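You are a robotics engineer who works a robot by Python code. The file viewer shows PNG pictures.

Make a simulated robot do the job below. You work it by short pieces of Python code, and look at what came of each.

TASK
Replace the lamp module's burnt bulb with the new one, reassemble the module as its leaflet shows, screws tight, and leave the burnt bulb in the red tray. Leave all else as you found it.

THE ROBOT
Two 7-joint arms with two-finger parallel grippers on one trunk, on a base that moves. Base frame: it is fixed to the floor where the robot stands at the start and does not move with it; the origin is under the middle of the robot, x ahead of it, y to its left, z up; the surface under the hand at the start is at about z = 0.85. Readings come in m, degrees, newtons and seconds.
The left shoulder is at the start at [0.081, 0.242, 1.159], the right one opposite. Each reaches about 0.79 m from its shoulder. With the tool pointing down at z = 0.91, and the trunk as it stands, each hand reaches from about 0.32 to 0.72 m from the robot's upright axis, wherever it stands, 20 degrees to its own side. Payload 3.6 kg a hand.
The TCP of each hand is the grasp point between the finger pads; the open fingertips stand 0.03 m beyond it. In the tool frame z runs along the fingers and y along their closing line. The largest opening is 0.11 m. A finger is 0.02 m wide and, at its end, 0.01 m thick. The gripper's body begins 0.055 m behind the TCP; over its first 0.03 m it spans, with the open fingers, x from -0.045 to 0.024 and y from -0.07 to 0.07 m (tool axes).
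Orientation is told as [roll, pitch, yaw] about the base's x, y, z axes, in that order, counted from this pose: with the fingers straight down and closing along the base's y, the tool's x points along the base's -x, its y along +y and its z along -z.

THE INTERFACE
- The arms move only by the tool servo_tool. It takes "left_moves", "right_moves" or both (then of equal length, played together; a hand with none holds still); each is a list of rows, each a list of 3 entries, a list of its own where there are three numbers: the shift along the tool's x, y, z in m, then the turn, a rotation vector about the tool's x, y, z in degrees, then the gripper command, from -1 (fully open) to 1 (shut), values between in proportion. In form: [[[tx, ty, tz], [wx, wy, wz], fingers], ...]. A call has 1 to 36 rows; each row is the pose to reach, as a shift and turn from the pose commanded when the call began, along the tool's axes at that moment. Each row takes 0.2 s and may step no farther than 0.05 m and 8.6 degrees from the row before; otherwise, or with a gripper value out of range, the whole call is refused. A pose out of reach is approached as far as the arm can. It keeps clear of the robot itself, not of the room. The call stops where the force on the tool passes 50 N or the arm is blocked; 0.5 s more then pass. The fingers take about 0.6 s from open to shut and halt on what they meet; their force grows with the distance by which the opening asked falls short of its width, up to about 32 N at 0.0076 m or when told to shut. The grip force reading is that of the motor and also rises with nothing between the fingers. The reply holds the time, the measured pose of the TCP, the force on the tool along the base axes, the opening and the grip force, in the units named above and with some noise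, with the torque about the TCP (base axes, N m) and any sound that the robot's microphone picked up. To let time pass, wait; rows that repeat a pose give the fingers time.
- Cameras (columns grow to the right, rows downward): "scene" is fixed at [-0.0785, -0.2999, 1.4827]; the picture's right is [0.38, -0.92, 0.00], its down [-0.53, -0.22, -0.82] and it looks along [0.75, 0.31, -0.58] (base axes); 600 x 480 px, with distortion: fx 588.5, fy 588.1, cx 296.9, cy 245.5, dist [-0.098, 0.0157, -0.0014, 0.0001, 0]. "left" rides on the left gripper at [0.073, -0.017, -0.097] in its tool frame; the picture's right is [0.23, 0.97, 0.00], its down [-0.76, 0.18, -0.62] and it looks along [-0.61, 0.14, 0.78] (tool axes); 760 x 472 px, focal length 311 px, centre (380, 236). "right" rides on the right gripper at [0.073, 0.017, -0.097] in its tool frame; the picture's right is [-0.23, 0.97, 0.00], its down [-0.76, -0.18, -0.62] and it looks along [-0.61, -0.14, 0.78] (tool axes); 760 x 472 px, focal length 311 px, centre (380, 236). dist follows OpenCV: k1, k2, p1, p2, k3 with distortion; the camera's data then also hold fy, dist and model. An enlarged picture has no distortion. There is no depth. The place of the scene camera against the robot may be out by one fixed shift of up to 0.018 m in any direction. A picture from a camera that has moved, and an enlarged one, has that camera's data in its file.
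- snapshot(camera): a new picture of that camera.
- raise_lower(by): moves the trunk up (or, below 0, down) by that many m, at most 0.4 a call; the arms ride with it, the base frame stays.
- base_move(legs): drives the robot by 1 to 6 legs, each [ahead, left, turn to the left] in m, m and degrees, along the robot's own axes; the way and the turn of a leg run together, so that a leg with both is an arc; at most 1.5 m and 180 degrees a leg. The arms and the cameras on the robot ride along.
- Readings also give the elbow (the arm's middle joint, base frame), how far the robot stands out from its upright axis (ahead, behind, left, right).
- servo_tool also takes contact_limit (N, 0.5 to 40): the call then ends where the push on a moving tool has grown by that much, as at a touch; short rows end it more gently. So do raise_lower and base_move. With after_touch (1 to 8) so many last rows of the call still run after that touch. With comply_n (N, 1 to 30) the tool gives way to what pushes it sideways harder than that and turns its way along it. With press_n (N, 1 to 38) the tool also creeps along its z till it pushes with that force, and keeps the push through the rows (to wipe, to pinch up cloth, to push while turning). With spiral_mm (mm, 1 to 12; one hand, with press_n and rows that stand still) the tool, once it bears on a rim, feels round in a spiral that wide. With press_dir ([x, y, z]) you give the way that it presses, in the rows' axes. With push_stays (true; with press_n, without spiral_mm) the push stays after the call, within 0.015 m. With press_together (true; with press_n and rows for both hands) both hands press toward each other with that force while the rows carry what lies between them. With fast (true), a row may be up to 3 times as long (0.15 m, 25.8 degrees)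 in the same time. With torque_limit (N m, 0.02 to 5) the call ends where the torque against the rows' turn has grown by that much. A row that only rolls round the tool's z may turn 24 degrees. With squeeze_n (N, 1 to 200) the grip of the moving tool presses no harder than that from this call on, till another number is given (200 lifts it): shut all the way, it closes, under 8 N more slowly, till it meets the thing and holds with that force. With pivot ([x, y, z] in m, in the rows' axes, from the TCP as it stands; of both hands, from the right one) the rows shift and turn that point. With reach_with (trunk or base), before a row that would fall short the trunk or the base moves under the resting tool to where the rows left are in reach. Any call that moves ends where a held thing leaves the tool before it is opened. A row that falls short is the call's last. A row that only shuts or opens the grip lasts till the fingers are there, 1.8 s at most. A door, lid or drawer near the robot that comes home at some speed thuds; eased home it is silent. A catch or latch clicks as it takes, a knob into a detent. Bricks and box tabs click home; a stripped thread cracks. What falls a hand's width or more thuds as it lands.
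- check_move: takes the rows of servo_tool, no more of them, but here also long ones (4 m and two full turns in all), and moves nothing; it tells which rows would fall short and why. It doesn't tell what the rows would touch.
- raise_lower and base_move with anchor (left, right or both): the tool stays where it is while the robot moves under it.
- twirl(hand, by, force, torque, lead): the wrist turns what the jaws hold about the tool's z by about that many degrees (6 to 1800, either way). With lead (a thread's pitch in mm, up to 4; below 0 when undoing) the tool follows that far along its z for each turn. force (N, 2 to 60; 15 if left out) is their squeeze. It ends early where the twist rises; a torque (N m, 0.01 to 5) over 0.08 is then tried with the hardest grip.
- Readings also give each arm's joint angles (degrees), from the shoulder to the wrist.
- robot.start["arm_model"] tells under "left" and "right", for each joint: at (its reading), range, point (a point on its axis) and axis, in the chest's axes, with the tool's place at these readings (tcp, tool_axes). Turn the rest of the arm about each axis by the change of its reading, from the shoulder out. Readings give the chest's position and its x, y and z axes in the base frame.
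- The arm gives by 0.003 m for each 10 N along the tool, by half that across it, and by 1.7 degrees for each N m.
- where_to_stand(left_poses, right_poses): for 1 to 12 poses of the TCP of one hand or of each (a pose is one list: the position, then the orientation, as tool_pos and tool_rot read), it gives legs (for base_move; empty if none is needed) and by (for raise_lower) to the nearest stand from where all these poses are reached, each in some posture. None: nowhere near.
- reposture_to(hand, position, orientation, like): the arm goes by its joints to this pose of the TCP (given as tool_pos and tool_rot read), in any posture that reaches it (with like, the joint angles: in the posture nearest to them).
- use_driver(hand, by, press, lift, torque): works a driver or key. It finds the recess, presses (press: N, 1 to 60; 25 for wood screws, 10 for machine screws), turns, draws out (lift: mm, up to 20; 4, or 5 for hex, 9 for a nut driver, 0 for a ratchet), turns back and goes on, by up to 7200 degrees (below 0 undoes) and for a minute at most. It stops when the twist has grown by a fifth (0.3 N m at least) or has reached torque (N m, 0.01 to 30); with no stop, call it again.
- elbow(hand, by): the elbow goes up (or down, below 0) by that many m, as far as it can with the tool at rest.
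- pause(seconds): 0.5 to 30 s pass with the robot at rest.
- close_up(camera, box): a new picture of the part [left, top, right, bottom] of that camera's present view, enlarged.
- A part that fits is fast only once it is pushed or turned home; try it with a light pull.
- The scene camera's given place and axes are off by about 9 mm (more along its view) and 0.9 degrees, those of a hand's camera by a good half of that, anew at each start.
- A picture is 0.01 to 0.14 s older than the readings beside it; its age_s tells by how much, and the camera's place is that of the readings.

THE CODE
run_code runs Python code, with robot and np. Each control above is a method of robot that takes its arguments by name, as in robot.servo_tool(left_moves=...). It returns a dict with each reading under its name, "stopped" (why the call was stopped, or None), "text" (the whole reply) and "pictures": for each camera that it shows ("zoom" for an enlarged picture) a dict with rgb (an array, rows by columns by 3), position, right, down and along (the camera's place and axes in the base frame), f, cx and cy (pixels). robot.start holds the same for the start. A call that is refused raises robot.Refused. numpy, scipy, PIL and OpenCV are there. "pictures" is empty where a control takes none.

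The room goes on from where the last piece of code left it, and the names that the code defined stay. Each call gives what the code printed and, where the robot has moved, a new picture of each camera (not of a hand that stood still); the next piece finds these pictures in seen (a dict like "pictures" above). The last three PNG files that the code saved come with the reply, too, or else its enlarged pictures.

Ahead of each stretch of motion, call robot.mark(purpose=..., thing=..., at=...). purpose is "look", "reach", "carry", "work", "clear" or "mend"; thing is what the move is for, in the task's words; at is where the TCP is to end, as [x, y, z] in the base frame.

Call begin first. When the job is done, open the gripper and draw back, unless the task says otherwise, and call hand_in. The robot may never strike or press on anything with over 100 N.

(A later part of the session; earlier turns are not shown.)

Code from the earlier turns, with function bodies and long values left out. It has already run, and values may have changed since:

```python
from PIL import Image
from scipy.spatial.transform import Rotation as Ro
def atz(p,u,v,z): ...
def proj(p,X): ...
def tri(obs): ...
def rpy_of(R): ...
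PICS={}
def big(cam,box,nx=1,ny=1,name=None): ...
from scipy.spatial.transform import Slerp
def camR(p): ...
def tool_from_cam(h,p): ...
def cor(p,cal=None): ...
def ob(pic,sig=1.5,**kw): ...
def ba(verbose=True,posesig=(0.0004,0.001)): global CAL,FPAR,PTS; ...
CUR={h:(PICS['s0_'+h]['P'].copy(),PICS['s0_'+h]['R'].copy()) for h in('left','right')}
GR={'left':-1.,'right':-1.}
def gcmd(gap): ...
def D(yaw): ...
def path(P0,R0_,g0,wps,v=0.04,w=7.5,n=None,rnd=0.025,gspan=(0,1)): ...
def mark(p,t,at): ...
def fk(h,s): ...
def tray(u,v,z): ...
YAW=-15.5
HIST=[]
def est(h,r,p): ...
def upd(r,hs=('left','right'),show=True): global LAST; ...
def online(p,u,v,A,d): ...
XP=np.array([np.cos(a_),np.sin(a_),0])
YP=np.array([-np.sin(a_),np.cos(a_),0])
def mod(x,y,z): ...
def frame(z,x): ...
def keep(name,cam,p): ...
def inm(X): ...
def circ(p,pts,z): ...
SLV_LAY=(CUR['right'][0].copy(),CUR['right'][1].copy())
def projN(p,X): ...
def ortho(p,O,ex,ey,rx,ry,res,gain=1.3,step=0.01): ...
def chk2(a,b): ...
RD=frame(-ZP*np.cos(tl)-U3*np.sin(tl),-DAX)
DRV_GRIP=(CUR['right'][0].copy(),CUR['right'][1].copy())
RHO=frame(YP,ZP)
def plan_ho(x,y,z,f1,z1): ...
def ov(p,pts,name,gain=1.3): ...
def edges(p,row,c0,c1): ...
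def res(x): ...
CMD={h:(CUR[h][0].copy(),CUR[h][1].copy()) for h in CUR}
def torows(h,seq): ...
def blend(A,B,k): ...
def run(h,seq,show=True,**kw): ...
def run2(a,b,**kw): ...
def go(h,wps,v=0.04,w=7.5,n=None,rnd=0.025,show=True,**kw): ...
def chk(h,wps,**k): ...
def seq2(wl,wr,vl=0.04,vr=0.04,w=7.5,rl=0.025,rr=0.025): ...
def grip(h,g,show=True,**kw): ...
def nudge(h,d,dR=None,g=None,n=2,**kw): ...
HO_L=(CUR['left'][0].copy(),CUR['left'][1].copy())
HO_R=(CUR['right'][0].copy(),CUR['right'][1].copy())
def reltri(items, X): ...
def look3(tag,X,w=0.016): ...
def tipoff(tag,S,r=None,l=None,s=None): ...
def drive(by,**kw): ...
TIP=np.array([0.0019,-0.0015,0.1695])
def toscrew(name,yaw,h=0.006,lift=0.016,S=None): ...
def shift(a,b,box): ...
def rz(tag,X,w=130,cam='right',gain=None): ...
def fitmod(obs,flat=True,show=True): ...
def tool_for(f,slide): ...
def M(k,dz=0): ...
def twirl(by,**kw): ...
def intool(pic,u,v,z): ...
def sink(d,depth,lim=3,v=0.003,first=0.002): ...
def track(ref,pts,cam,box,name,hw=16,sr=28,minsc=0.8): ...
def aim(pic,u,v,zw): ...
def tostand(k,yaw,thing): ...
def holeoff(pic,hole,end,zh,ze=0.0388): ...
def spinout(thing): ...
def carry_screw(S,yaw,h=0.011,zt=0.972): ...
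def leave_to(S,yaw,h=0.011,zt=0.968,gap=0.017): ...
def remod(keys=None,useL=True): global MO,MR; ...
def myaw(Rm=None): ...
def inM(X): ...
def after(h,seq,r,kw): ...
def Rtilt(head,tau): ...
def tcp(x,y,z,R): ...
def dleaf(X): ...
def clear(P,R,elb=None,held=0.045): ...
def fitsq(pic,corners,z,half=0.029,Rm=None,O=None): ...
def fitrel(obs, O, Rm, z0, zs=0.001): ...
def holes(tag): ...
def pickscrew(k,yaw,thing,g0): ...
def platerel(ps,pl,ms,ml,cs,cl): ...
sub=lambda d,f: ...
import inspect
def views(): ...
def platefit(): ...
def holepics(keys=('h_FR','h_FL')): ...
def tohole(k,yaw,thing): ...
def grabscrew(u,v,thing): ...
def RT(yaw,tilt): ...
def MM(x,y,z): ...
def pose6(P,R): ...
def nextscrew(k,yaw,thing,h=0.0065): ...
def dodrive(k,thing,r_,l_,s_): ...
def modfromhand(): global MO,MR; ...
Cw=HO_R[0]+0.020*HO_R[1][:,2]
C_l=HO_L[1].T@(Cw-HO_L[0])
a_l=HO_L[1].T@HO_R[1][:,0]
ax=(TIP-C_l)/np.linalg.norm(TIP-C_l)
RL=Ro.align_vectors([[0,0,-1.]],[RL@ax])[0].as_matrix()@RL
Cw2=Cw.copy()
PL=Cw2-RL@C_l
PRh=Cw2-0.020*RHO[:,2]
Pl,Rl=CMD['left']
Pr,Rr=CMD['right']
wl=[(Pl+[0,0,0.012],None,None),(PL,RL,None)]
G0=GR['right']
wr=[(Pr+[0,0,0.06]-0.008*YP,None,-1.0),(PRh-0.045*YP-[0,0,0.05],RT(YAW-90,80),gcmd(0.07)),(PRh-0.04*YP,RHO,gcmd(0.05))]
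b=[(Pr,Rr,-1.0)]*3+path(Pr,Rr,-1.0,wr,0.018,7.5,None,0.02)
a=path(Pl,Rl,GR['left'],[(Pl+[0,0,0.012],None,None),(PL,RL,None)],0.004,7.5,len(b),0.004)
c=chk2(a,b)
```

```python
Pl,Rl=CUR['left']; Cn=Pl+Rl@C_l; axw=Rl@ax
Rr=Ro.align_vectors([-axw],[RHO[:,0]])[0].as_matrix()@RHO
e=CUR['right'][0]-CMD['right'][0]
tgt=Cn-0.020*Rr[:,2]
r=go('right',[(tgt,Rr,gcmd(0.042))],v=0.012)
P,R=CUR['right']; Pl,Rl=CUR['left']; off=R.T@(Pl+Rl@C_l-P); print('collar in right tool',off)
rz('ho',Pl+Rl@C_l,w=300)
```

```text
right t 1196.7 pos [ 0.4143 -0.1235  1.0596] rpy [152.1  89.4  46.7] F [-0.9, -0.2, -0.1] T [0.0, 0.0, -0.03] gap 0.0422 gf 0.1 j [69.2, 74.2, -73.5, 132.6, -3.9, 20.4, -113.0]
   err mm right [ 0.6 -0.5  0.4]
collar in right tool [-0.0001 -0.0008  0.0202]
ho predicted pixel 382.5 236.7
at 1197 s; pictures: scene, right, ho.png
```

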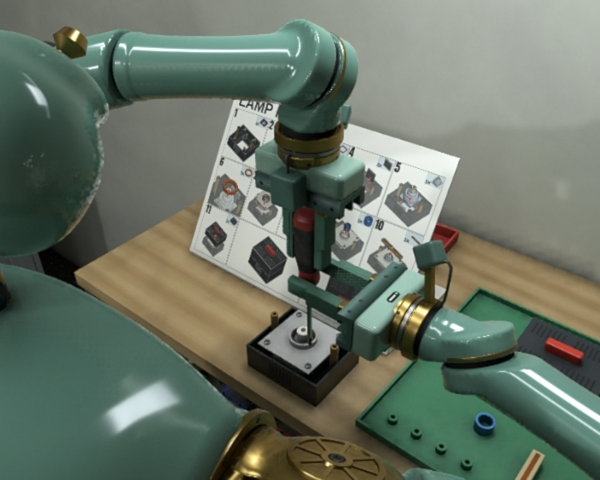

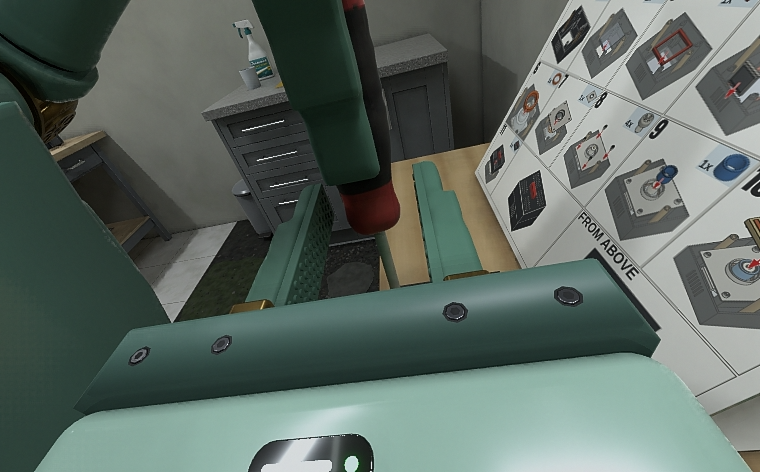

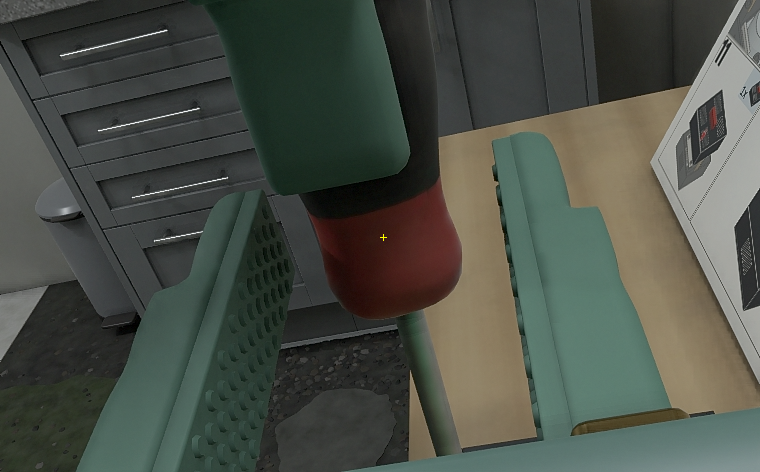

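```python
mark('work','screwdriver',CUR['right'][0]); grip('right',1.0)
Pl,Rl=CMD['left']; Pr,Rr=CMD['right']; print(LAST['left_ft_force'],LAST['right_ft_force'])
Pd,Rd=DRV_GRIP[0].copy(),DRV_GRIP[1].copy(); sr=Slerp([0,1],Ro.from_matrix([Rr,Rd]))
wr=[(Pr*0.25+Pd*0.75+[0,0,0.075],sr(0.78).as_matrix(),None),(Pd+[0,0,0.045],Rd,None),(Pd+[0,0,0.010],Rd,None)]
PK=mod(-0.01,0.235,1.065); RK=D(-55); sl=Slerp([0,1],Ro.from_matrix([Rl,RK]))
wl=[(Pl+[0,0,0.08],sl(0.05).as_matrix(),gcmd(0.06)),(mod(-0.025,0.09,1.16),sl(0.55).as_matrix(),gcmd(0.06)),(PK,RK,gcmd(0.06))]
b0=path(Pr,Rr,1.0,wr,0.03,6.5,None,0.03)
b=[(Pr,Rr,1.0)]*7+b0
a=[(Pl,Rl,gcmd(0.06))]*2+path(Pl,Rl,gcmd(0.06),wl,0.022,7.5,None,0.025); a=a+[a[-1]]*(len(b)-len(a)); b=b+[b[-1]]*(len(a)-len(b))
print(len(a),chk2(a,b))
for (P_,R_,_),(P2,R2,_) in zip(b,a):
    tip=P_+R_@[-0.118,0,0.02]; butt=P_+R_@[0.10,0,0.02]; print('tip',inm(tip).round(3),'butt',inm(butt).round(3),'left tips',inm(P2+R2@[0,0,0.03]).round(3))
```

```text
right t 1197.6 pos [ 0.4143 -0.1238  1.0594] rpy [149.4  89.4  44.1] F [-1.1, 0.2, 0.1] T [0.03, -0.03, 0.02] gap 0.0263 gf 32.4 j [69.2, 74.2, -73.6, 132.5, -4.1, 20.5, -112.9]
[1.3, -0.6, -1.0] [-1.1, 0.2, 0.1]
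28 every row is in reach
tip [-0.036 -0.038  0.941] butt [-0.037 -0.039  1.159] left tips [-0.036 -0.036  1.081]
tip [-0.036 -0.038  0.941] butt [-0.037 -0.039  1.159] left tips [-0.036 -0.036  1.081]
tip [-0.036 -0.038  0.941] butt [-0.037 -0.039  1.159] left tips [-0.036 -0.036  1.093]
tip [-0.036 -0.038  0.941] butt [-0.037 -0.039  1.159] left tips [-0.036 -0.036  1.115]
tip [-0.036 -0.038  0.941] butt [-0.037 -0.039  1.159] left tips [-0.036 -0.036  1.137]
tip [-0.036 -0.038  0.941] butt [-0.037 -0.039  1.159] left tips [-0.036 -0.033  1.153]
tip [-0.036 -0.038  0.941] butt [-0.037 -0.039  1.159] left tips [-0.035 -0.025  1.158]
tip [-0.029 -0.045  0.939] butt [-0.037 -0.039  1.157] left tips [-0.034 -0.012  1.155]
tip [-0.015 -0.059  0.935] butt [-0.038 -0.04   1.151] left tips [-0.033  0.002  1.152]
tip [-0.001 -0.072  0.931] butt [-0.038 -0.042  1.144] left tips [-0.032  0.015  1.148]
tip [ 0.014 -0.085  0.929] butt [-0.039 -0.044  1.136] left tips [-0.03   0.028  1.145]
tip [ 0.029 -0.097  0.927] butt [-0.039 -0.047  1.128] left tips [-0.029  0.042  1.142]
tip [ 0.044 -0.108  0.926] butt [-0.04  -0.051  1.119] left tips [-0.028  0.055  1.139]
tip [ 0.059 -0.119  0.926] butt [-0.04  -0.056  1.109] left tips [-0.027  0.068  1.135]
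tip [ 0.074 -0.128  0.927] butt [-0.04  -0.061  1.099] left tips [-0.026  0.082  1.132]
tip [ 0.089 -0.138  0.928] butt [-0.04  -0.068  1.089] left tips [-0.024  0.097  1.125]
tip [ 0.104 -0.146  0.93 ] butt [-0.039 -0.075  1.078] left tips [-0.023  0.113  1.115]
tip [ 0.119 -0.153  0.932] butt [-0.038 -0.083  1.066] left tips [-0.021  0.13   1.103]
tip [ 0.133 -0.16   0.935] butt [-0.036 -0.093  1.055] left tips [-0.019  0.147  1.092]
tip [ 0.147 -0.165  0.938] butt [-0.033 -0.103  1.043] left tips [-0.017  0.164  1.081]
tip [ 0.16  -0.17   0.941] butt [-0.03  -0.113  1.032] left tips [-0.015  0.181  1.07 ]
tip [ 0.173 -0.174  0.941] butt [-0.026 -0.125  1.015] left tips [-0.014  0.198  1.059]
tip [ 0.186 -0.179  0.933] butt [-0.02  -0.138  0.993] left tips [-0.012  0.215  1.048]
tip [ 0.199 -0.182  0.923] butt [-0.012 -0.152  0.967] left tips [-0.011  0.229  1.039]
tip [ 0.211 -0.185  0.912] butt [-0.004 -0.167  0.942] left tips [-0.01   0.235  1.035]
tip [ 0.22  -0.186  0.899] butt [ 0.003 -0.18   0.916] left tips [-0.01   0.235  1.035]
tip [ 0.221 -0.187  0.877] butt [ 0.004 -0.181  0.894] left tips [-0.01   0.235  1.035]
tip [ 0.221 -0.187  0.867] butt [ 0.004 -0.181  0.884] left tips [-0.01   0.235  1.035]
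at 1198 s; pictures: scene, right
```

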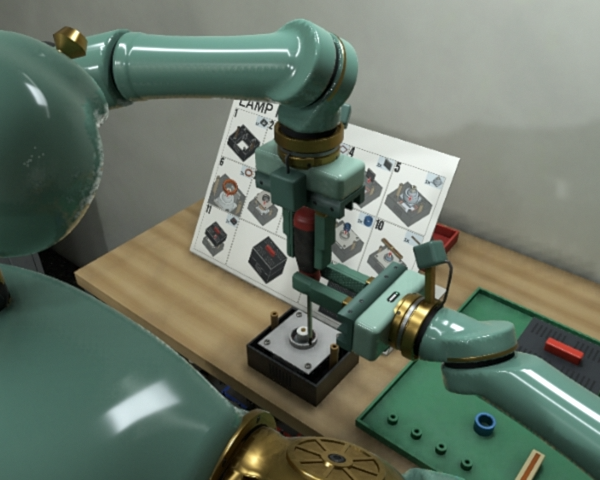

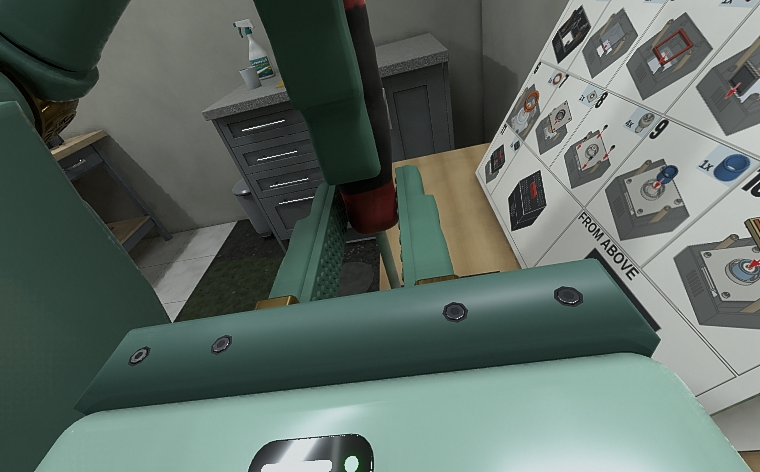

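```python
wr=[(Pr*0.72+Pd*0.28+[0,0,0.045],sr(0.28).as_matrix(),None),(Pr*0.25+Pd*0.75+[0,0,0.08],sr(0.78).as_matrix(),None),(Pd+[0,0,0.045],Rd,None),(Pd+[0,0,0.011],Rd,None)]
wl=[(Pl+[0,0,0.10],sl(0.05).as_matrix(),gcmd(0.06)),(mod(-0.025,0.08,1.19),sl(0.5).as_matrix(),gcmd(0.06)),(PK,RK,gcmd(0.06))]
b=[(Pr,Rr,1.0)]*8+path(Pr,Rr,1.0,wr,0.028,6.5,None,0.03)
a=[(Pl,Rl,gcmd(0.06))]*3+path(Pl,Rl,gcmd(0.06),wl,0.024,7.5,None,0.02); a=a+[a[-1]]*(len(b)-len(a)); b=b+[b[-1]]*(len(a)-len(b))
c=chk2(a,b); print(len(a),c)
for (P_,R_,_),(P2,R2,_) in list(zip(b,a))[3:16]:
    tip=P_+R_@[-0.118,0,0.02]; butt=P_+R_@[0.10,0,0.02]; print('tip',inm(tip).round(3),'butt',inm(butt).round(3),'left tips',inm(P2+R2@[0,0,0.03]).round(3))
if c.startswith('every'):
    mark('carry','screwdriver',Pd); run2(a,b)
```

```text
29 left hand would fall short: row 8, 9, 10, 11, 12, 13, 14, 15, 16 (row 8: joint 5 at its end (1 is at the shoulder); short by 0.015 m and 3.0 degrees; another posture of the arm reaches the last pose; with reach_with the robot looks for a place from which the rows are in reach)
tip [-0.036 -0.038  0.941] butt [-0.037 -0.039  1.159] left tips [-0.036 -0.036  1.094]
tip [-0.036 -0.038  0.941] butt [-0.037 -0.039  1.159] left tips [-0.036 -0.036  1.117]
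tip [-0.036 -0.038  0.941] butt [-0.037 -0.039  1.159] left tips [-0.036 -0.036  1.14 ]
tip [-0.036 -0.038  0.941] butt [-0.037 -0.039  1.159] left tips [-0.036 -0.036  1.163]
tip [-0.036 -0.038  0.941] butt [-0.037 -0.039  1.159] left tips [-0.036 -0.032  1.178]
tip [-0.029 -0.045  0.941] butt [-0.037 -0.039  1.158] left tips [-0.035 -0.02   1.178]
tip [-0.014 -0.059  0.939] butt [-0.037 -0.041  1.155] left tips [-0.033 -0.007  1.176]
tip [ 0.    -0.073  0.939] butt [-0.037 -0.042  1.152] left tips [-0.032  0.007  1.173]
tip [ 0.015 -0.086  0.94 ] butt [-0.038 -0.045  1.147] left tips [-0.031  0.02   1.171]
tip [ 0.03  -0.098  0.941] butt [-0.038 -0.048  1.142] left tips [-0.029  0.033  1.168]
tip [ 0.045 -0.109  0.941] butt [-0.039 -0.052  1.134] left tips [-0.028  0.047  1.166]
tip [ 0.061 -0.12   0.94 ] butt [-0.039 -0.057  1.124] left tips [-0.027  0.06   1.164]
tip [ 0.076 -0.13   0.94 ] butt [-0.039 -0.062  1.112] left tips [-0.026  0.073  1.161]
at 1198 s; pictures: scene
```

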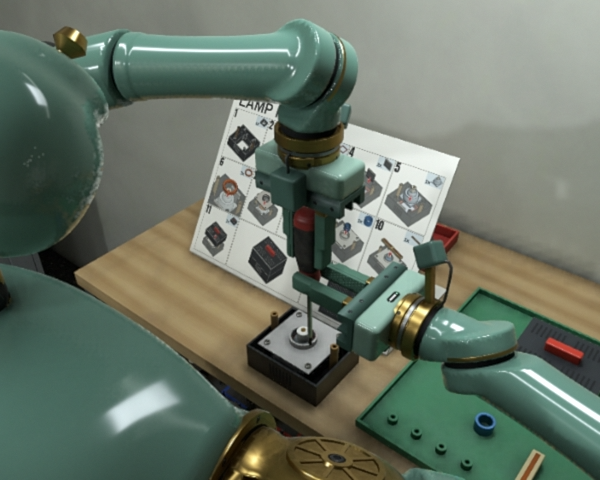

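```python
wl=[(Pl+[0,0,0.035]+0.048*XP,sl(0.03).as_matrix(),gcmd(0.06)),(mod(0.008,0.06,1.135),sl(0.4).as_matrix(),gcmd(0.06)),(PK,RK,gcmd(0.06))]
b=[(Pr,Rr,1.0)]*8+path(Pr,Rr,1.0,wr,0.028,6.5,None,0.03)
a=[(Pl,Rl,gcmd(0.06))]*3+path(Pl,Rl,gcmd(0.06),wl,0.022,7.5,None,0.012); a=a+[a[-1]]*(len(b)-len(a)); b=b+[b[-1]]*(len(a)-len(b))
c=chk2(a,b); print(len(a),c)
def segd(X,A,B):
    t=np.clip((X-A)@(B-A)/((B-A)@(B-A)),0,1); return np.linalg.norm(X-A-t*(B-A))
dm=[]
for (P_,R_,_),(P2,R2,_) in zip(b,a):
    col=P_+R_@[0,0,0.02]; butt=P_+R_@[0.09,0,0.02]
    pts=[P2+R2@[sx*0.01,sy*yy,zz] for sx in(-1,0,1) for sy in(-1,1) for yy in(0.03,0.042) for zz in np.linspace(-0.055,0.03,8)]
    dm.append(min(segd(X,col,butt) for X in pts)-0.016)
print(np.round(dm,3))
if c.startswith('every') and min(dm)>0.008:
    mark('carry','screwdriver',Pd); run2(a,b)
```

```text
29 every row is in reach
[0.01  0.01  0.01  0.01  0.017 0.029 0.032 0.032 0.034 0.04  0.052 0.066
 0.083 0.101 0.122 0.143 0.163 0.182 0.2   0.219 0.239 0.261 0.285 0.311
 0.338 0.362 0.382 0.389 0.393]
left t 1204.1 pos [0.5185 0.1518 1.0645] rpy [ -0.   -0.2 -54.9] F [0.2, -0.8, -0.5] T [0.03, 0.0, 0.02] gap 0.0597 gf 0.0 j [135.1, 28.8, -118.3, 93.5, 148.1, -94.9, 28.0]
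right t 1204.1 pos [ 0.5181 -0.2825  0.8978] rpy [  0.2   4.4 -17.1] F [0.4, -0.3, 1.3] T [0.02, 0.01, 0.0] gap 0.0263 gf 32.2 j [108.6, 49.2, -111.4, 94.7, -108.9, 90.8, -146.9]
   err mm left [ 0.3 -0.6 -0.5]
   err mm right [ 0.8 -0.3  0.6]
at 1204 s; pictures: scene, right, left
```

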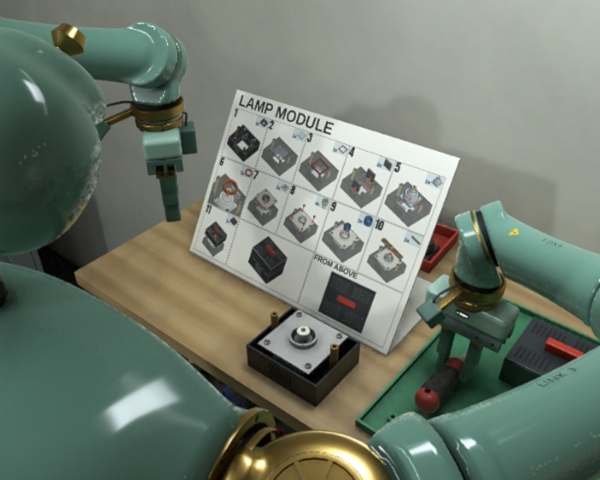

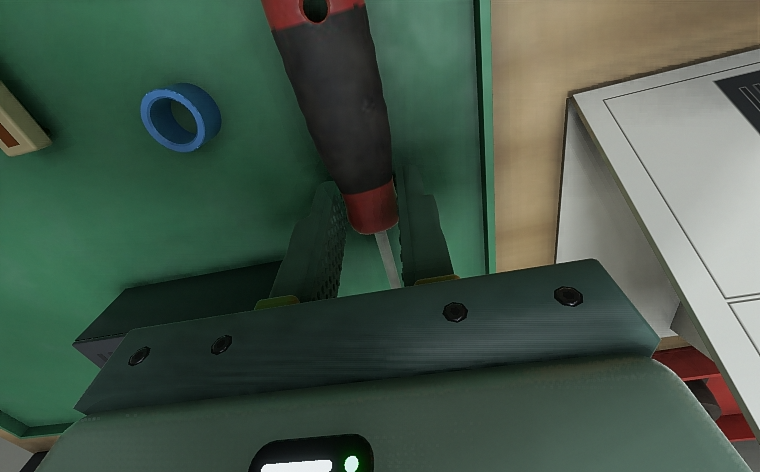

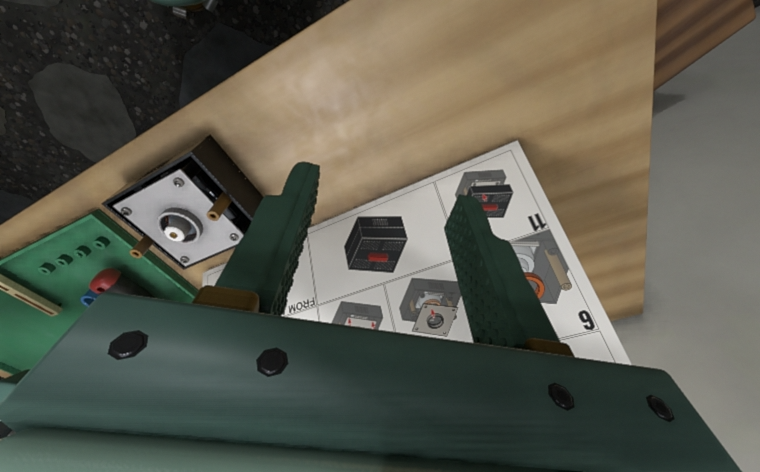

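```python
r=sink([-0.0005,0.0002,0],0.016,lim=3,v=0.004)
print(CUR['right'][0][2]-Pd[2])
if CUR['right'][0][2]<0.8895:
    mark('clear','screwdriver',CUR['right'][0]+[0,0,0.04]); grip('right',gcmd(0.046))
```

```text
right t 1205.6 pos [ 0.5179 -0.2821  0.8895] rpy [  0.3   4.4 -17.1] F [0.6, 0.3, 0.1] T [0.0, -0.01, -0.02] gap 0.0263 gf 31.8 j [107.5, 49.1, -111.4, 94.6, -109.1, 89.8, -146.3]
STOPPED: stopped in row 5 (right hand): the force on the tool changed by as much as was asked; the commanded pose now lies on the row's line, as far along as the tool got
  >> ["stopped in row 5 (right hand): the force on the tool changed by as much as was asked; the commanded pose now lies on the row's line, as far along as the tool got"]
0.003273085940020626
right t 1206.1 pos [ 0.5173 -0.2823  0.8905] rpy [  0.2   4.4 -17.1] F [0.4, -0.1, -0.2] T [0.01, -0.04, 0.0] gap 0.0465 gf 0.1 j [107.6, 49.0, -111.4, 94.5, -109.1, 89.9, -146.5]
at 1206 s; pictures: scene, right
```

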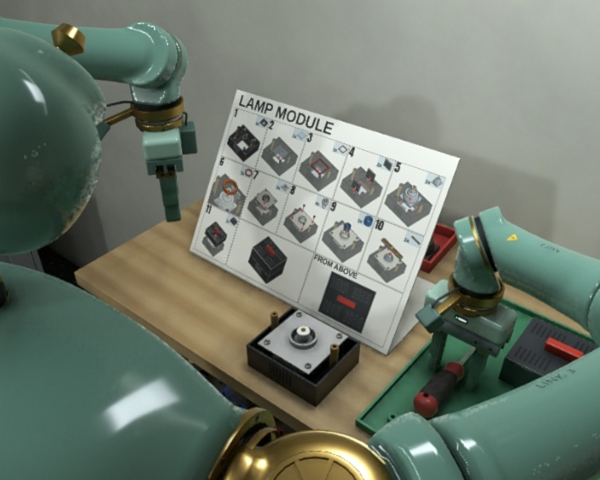

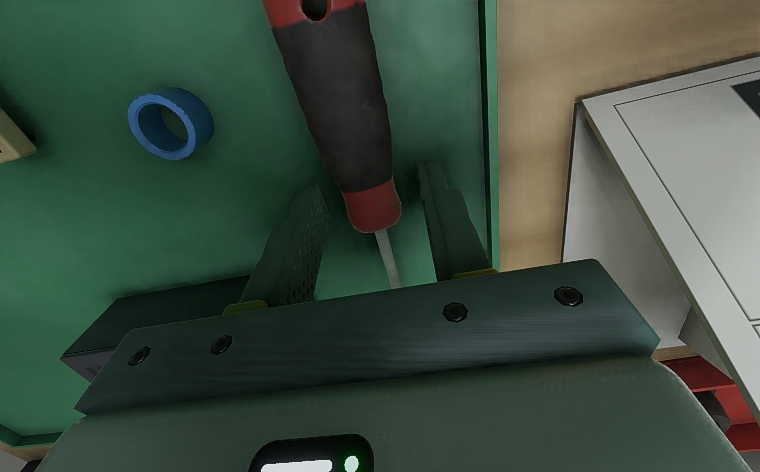

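```python
keep('sl0','right',seen['right']); Xs=atz(cor(PICS['sl0']),163,126,0.871); print(Xs,SLV_LAY[0])
P,R=CMD['right']; T=np.array([Xs[0],Xs[1],0.8905])*0.5+0.5*np.array([*SLV_LAY[0][:2],0.8905]); R1=D(-17.1)
w=[(P+[0,0,0.04],None,None),(T+[0,0,0.04],R1,gcmd(0.042)),(T,R1,gcmd(0.040))]
c=chk('right',w,v=0.02); print(c)
mark('reach','blue sleeve',T); go('right',w,v=0.02,rnd=0.015)
rz('sl1',T-[0,0,0.0195],w=200)
```

```text
[ 0.4453 -0.3363  0.871 ] [ 0.4453 -0.3372  0.8911]
every row is in reach
right t 1208.6 pos [ 0.4452 -0.3371  0.888 ] rpy [ -0.1   0.2 -17.2] F [0.5, -0.6, 0.4] T [0.0, -0.01, -0.03] gap 0.0407 gf 0.2 j [111.1, 66.8, -115.0, 113.8, -118.4, 88.6, -142.6]
   err mm right [-0.  -0.4 -2.5]
sl1 predicted pixel 381.0 237.2
at 1209 s; pictures: scene, right, sl1.png
```

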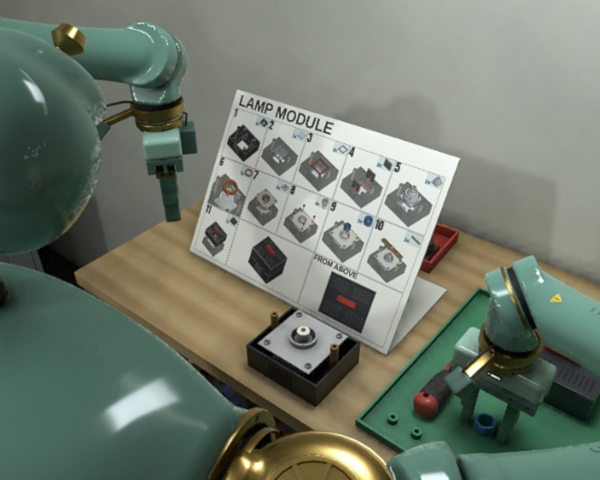

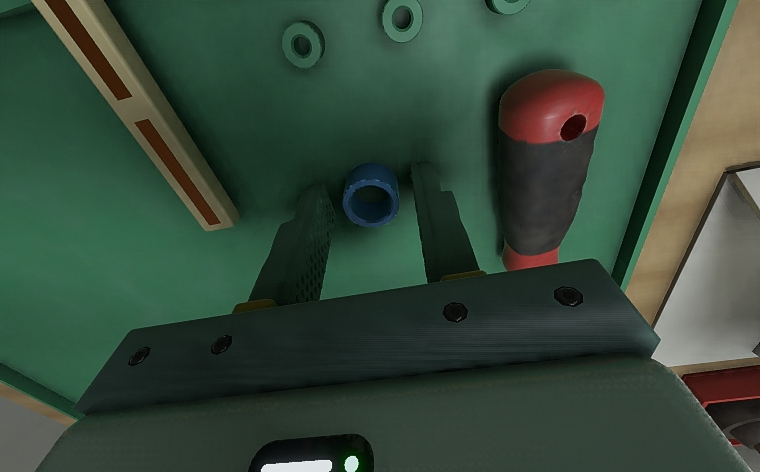

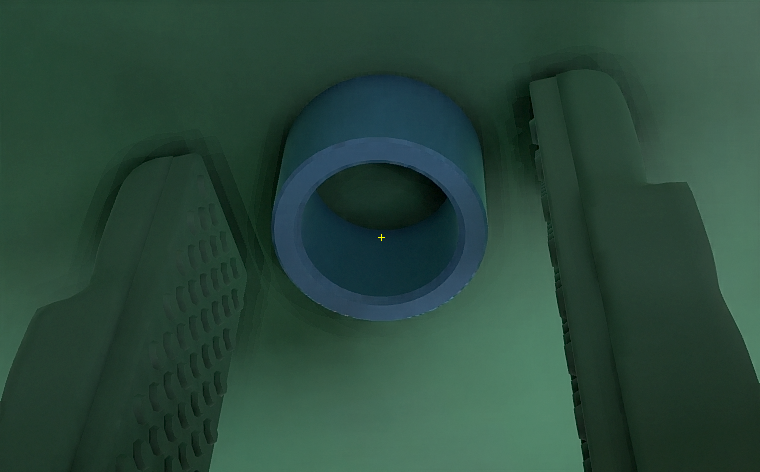

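```python
C,rad=circ(cor(PICS['sl1']),[(273,230),(380,137),(487,232),(380,320),(300,165),(462,168)],0.871); print(C,rad)
P,R=CUR['right']; d=C-P; d[2]=0; e=CUR['right'][0]-CMD['right'][0]; print(d,e)
nudge('right',[d[0]+0.5*e[0],d[1]+0.5*e[1],0.8922-P[2]+0.5*e[2]],g=gcmd(0.034),n=2)
print(CUR['right'][0])
if CUR['right'][0][2]>0.8908:
    mark('work','blue sleeve',CUR['right'][0]); grip('right',1.0,squeeze_n=15); SLV_Z=CUR['right'][0][2]
    rz('sl2',CUR['right'][0]-[0,0,0.0205],w=200)
```

```text
[ 0.4448 -0.3365  0.871 ] 0.01277041981228366
[-0.0005  0.0006  0.    ] [-0.     -0.0003 -0.0016]
right t 1209.4 pos [ 0.445  -0.3362  0.8922] rpy [ -0.1   0.2 -17.1] F [-0.5, 0.1, 0.2] T [0.0, -0.01, 0.01] gap 0.0343 gf 0.0 j [111.6, 66.8, -114.8, 114.0, -118.2, 89.3, -142.7]
   err mm right [ 0.2  0.2 -0.8]
[ 0.445  -0.3362  0.8922]
right t 1210.4 pos [ 0.4455 -0.3364  0.8926] rpy [ -0.3   0.  -17.1] F [0.2, 0.0, -0.6] T [0.03, -0.02, 0.0] gap 0.0254 gf 12.8 j [111.7, 66.7, -114.8, 114.1, -118.6, 89.5, -142.6]
sl2 predicted pixel 383.1 237.4
at 1210 s; pictures: scene, right, sl2.png
```

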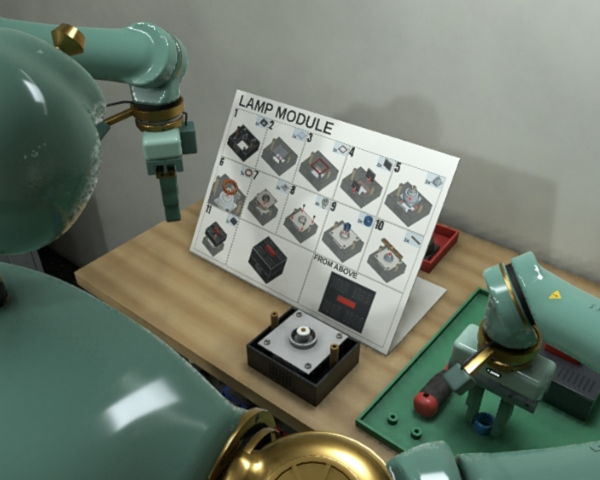

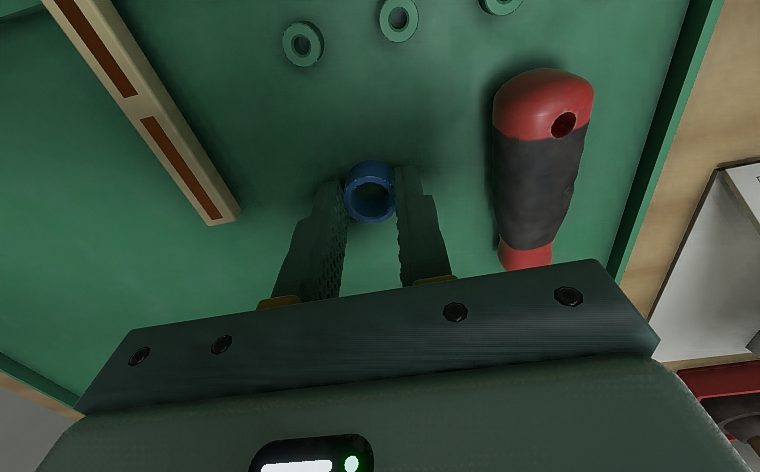

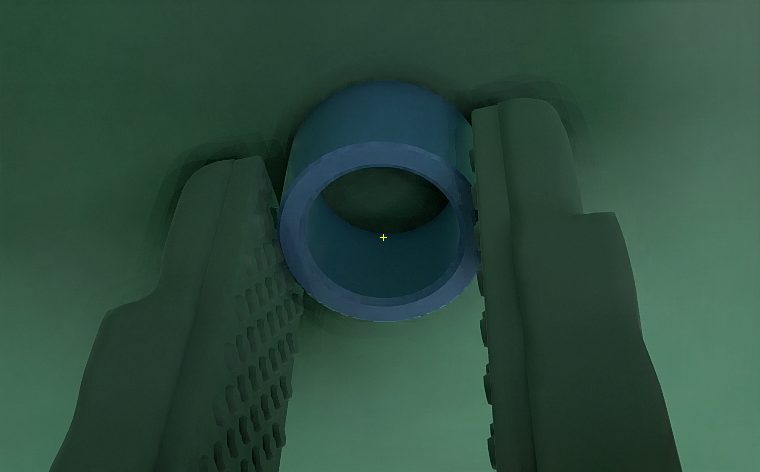

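```python
zs=big('scene',[235,300,375,412],name='m_s7'); zl=big('left',[90,120,270,280],name='m_l7')
print(proj(cor(zs),mod(0.0014,0.0003,0.9192)),proj(cor(zl),mod(0.0014,0.0003,0.9192)))
Image.fromarray((255*(zs['rgb']/255.)**0.7).astype(np.uint8)).save('a.png'); Image.fromarray((255*(zl['rgb']/255.)**0.7).astype(np.uint8)).save('b.png')
Ct=intool('sl2',383,232,0.0216); print(Ct)
pts=[intool('sl2',u,v,0.0216) for u,v in[(279,232),(380,141),(383,321),(304,171),(300,285),(455,165),(455,293)]]
X=np.array(pts)[:,:2]; s=np.linalg.lstsq(np.c_[2*X,np.ones(len(X))],(X**2).sum(1),rcond=None)[0]; SLV_T=np.array([s[0],s[1],0.0216]); print(SLV_T,np.sqrt(s[2]+s[0]**2+s[1]**2))
```

```text
[295.8835 123.0991] [356.8285 340.5185]
[0.0001 0.0001 0.0216]
[-0.0004 -0.0001  0.0216] 0.012759806737941259
at 1210 s; pictures: a.png, b.png
```

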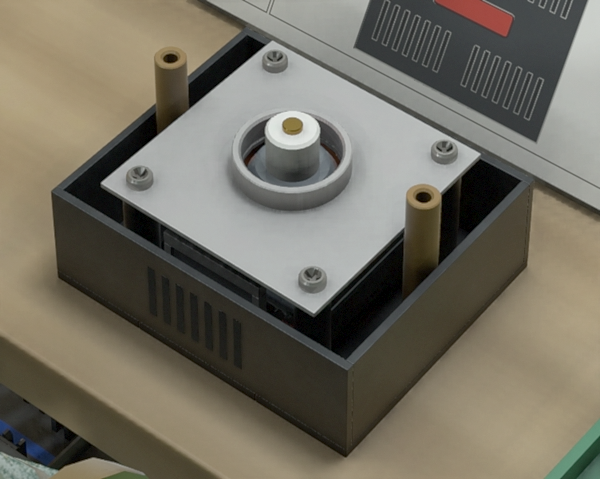

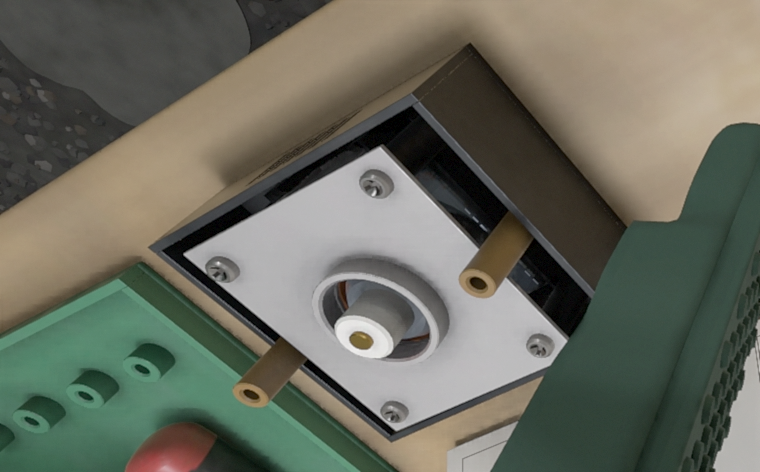

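```python
os7={'post_L':(171,57),'post_R':(423,196),'r_FL':(51,192),'r_FR':(348,367),'r_BR':(533,178),'b_FL':(57,277),'b_FR':(346,457),'b_BR':(527,264),'bulbtop':(292,124)}
ol7={'post_L':(477,283),'post_R':(250,395),'r_FL':(413,95),'r_FR':(149,248),'r_BR':(391,441),'b_FL':(472,43),'bulbtop':(361,341)}
fitmod({'m_s7':os7}); fitmod({'m_l7':ol7}); MO,MR=fitmod({'m_s7':os7,'m_l7':ol7})
REFO,REFR=MO.copy(),MR.copy(); REFS=[('m_s7',os7,'scene',[235,300,375,412]),('m_l7',ol7,'left',[90,120,270,280])]
for k,a_,b_ in(('FL',(139,172),(372,188)),('FR',(313,274),(217,272)),('BR',(444,146),(391,414)),('BL',(275,57),(537,349))):
    X,e=tri([(cor(PICS['m_s7']),*a_),(cor(PICS['m_l7']),*b_)]); print(k,inM(X))
P,R=CMD['right']; R1=D(-15.5); T=MO+[0,0,0.9625-0.85]-R1@[SLV_T[0],SLV_T[1],0]
w=[(np.array([P[0],P[1],0.96]),None,None),(np.array([*(0.3*P+0.7*T)[:2],0.99]),R1,None),(T+[0,0,0.022],R1,None),(T,R1,None)]
c=chk('right',w,v=0.028); print(c)
mark('carry','blue sleeve',T-[0,0,0.022]); go('right',w,v=0.028,rnd=0.02)
def tri3(tag,X):
    rz(tag+'r',X,w=230); rz(tag+'s',X,w=100,cam='scene'); rz(tag+'l',X,w=126,cam='left')
tri3('v',M('bulbtop'))
```

```text
module [-0.      0.0007  0.85  ] turn [0.   0.   0.07] rms mm 0.26
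module [0.002  0.0009 0.85  ] turn [ 0.    0.   -0.09] rms mm 0.29
module [0.0012 0.0011 0.85  ] turn [ 0.    0.   -0.09] rms mm 0.72
FL [-0.036   0.0358  0.0536]
FR [-0.0361 -0.0364  0.0532]
BR [ 0.0358 -0.036   0.053 ]
BL [0.0358 0.0356 0.0529]
every row is in reach
right t 1213.6 pos [ 0.4629 -0.0751  0.9615] rpy [ -0.1  -0.1 -15.5] F [-0.1, -0.9, 0.3] T [-0.01, 0.03, 0.03] gap 0.0254 gf 13.0 j [112.6, 25.2, -102.1, 105.6, -111.0, 96.6, -115.4]
   err mm right [-3.2  0.8 -1. ]
vr predicted pixel 381.6 236.4
vs predicted pixel 302.9 243.7
vl predicted pixel 382.5 239.3
at 1214 s; pictures: scene, right, vr.png, vs.png, vl.png
```

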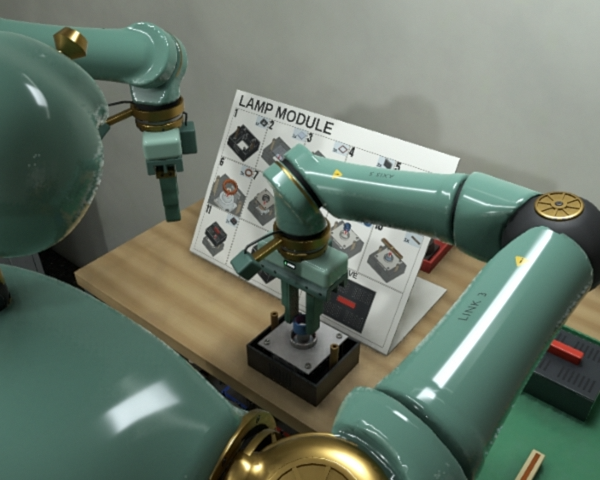

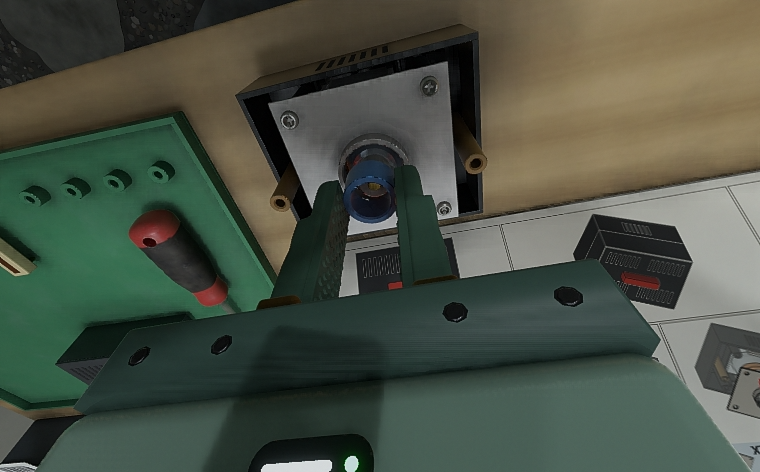

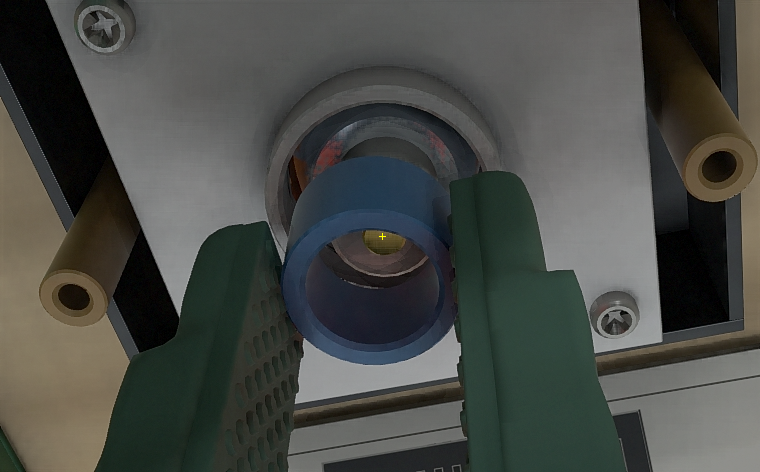

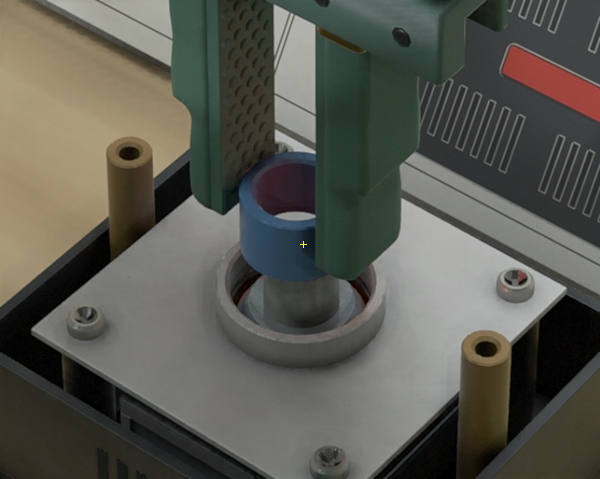

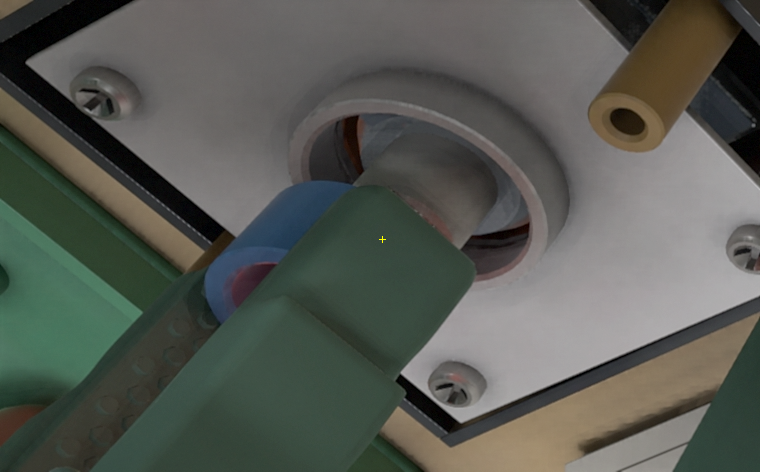

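```python
def sleeveoff(pic,u,v,z=0.919):
    P,R=CUR['right']; B=intool(pic,u,v,(z-P[2])/R[2,2]); d=B-SLV_T; d[2]=0; print('tool mm',d*1e3); d=R@d; d[2]=0; return d
d=sleeveoff('vr',385,237); e=CUR['right'][0]-CMD['right'][0]; e[2]=0; print(d,e)
nudge('right',d+0.65*e+[0,0,-0.0025],n=3)
tri3('v',M('bulbtop'))
```

```text
tool mm [-3.5474  0.6411  0.    ]
[ 0.0036 -0.0003  0.    ] [-0.0023  0.0006  0.    ]
right t 1214.4 pos [ 0.4658 -0.0761  0.9608] rpy [ -0.1  -0.1 -15.4] F [0.3, 0.5, -0.5] T [-0.04, 0.03, 0.01] gap 0.0254 gf 12.7 j [112.6, 25.1, -102.2, 104.8, -110.9, 96.6, -116.0]
   err mm right [-1.5 -0.4  1.1]
vr predicted pixel 380.9 237.9
vs predicted pixel 302.9 243.7
vl predicted pixel 382.0 240.1
at 1214 s; pictures: scene, right, vr.png, vs.png, vl.png
```

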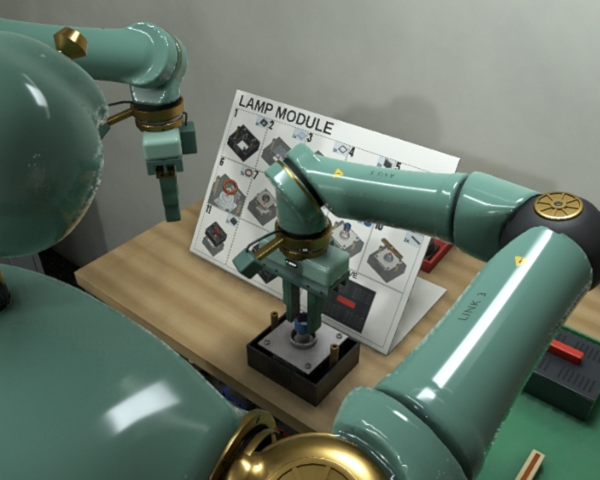

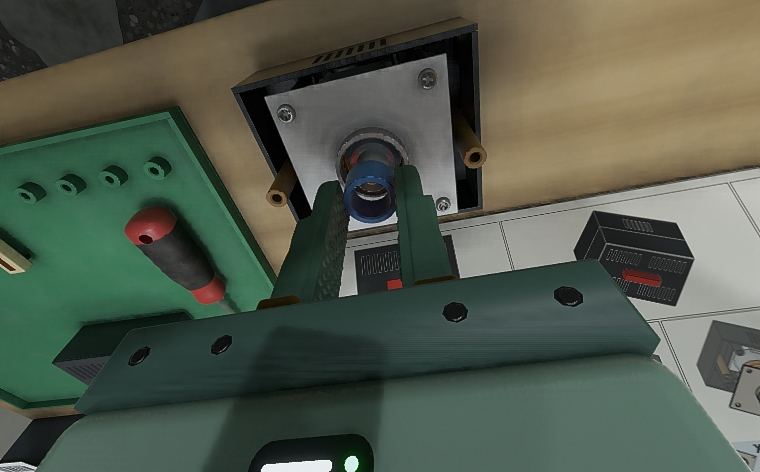

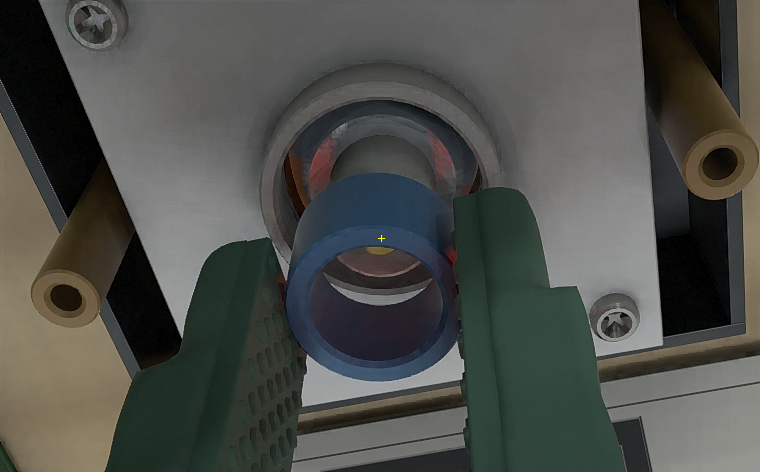

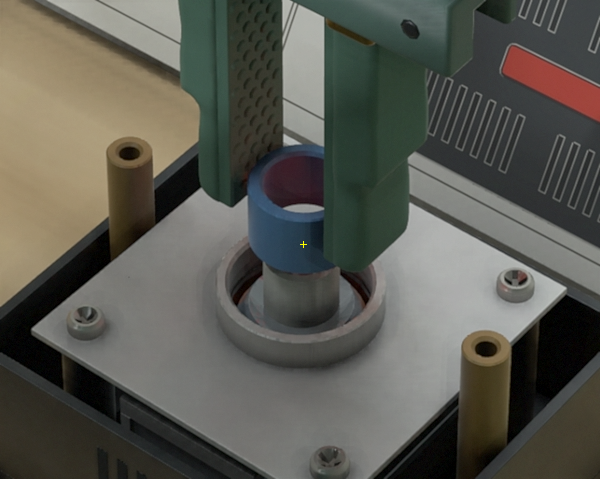

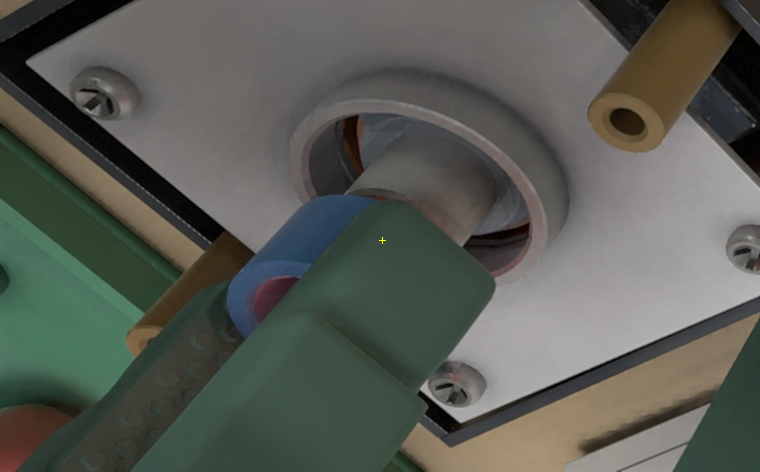

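```python
d=sleeveoff('vr',380,236); e=CUR['right'][0]-CMD['right'][0]; print(d,e); e[2]=0
mark('work','blue sleeve',CUR['right'][0]-[0,0,0.0205])
r=sink(d+0.55*e,0.025,lim=4,v=0.004,first=0.002)
print('sleeve bottom z',CUR['right'][0][2]-(SLV_Z-0.854),'(seated when TCP',SLV_Z+0.0477,')')
tri3('v',M('bulbtop'))
```

```text
tool mm [0.1059 0.2017 0.    ]
[-0.      0.0002  0.    ] [-0.0008 -0.0002  0.0006]
right t 1216.5 pos [ 0.4661 -0.0756  0.9397] rpy [ -0.1  -0.1 -15.4] F [-0.4, -0.5, 0.3] T [0.01, -0.02, 0.01] gap 0.0251 gf 12.8 j [110.4, 24.9, -103.3, 104.9, -112.5, 94.5, -114.7]
STOPPED: stopped in row 8 (right hand): the force on the tool changed by as much as was asked; the commanded pose now lies on the row's line, as far along as the tool got
  >> ["stopped in row 8 (right hand): the force on the tool changed by as much as was asked; the commanded pose now lies on the row's line, as far along as the tool got"]
sleeve bottom z 0.9011424287652954 (seated when TCP 0.9403024700851501 )
vr predicted pixel 380.1 238.7
vs predicted pixel 302.9 243.7
vl predicted pixel 384.2 238.4
at 1216 s; pictures: scene, right, vr.png, vs.png, vl.png
```

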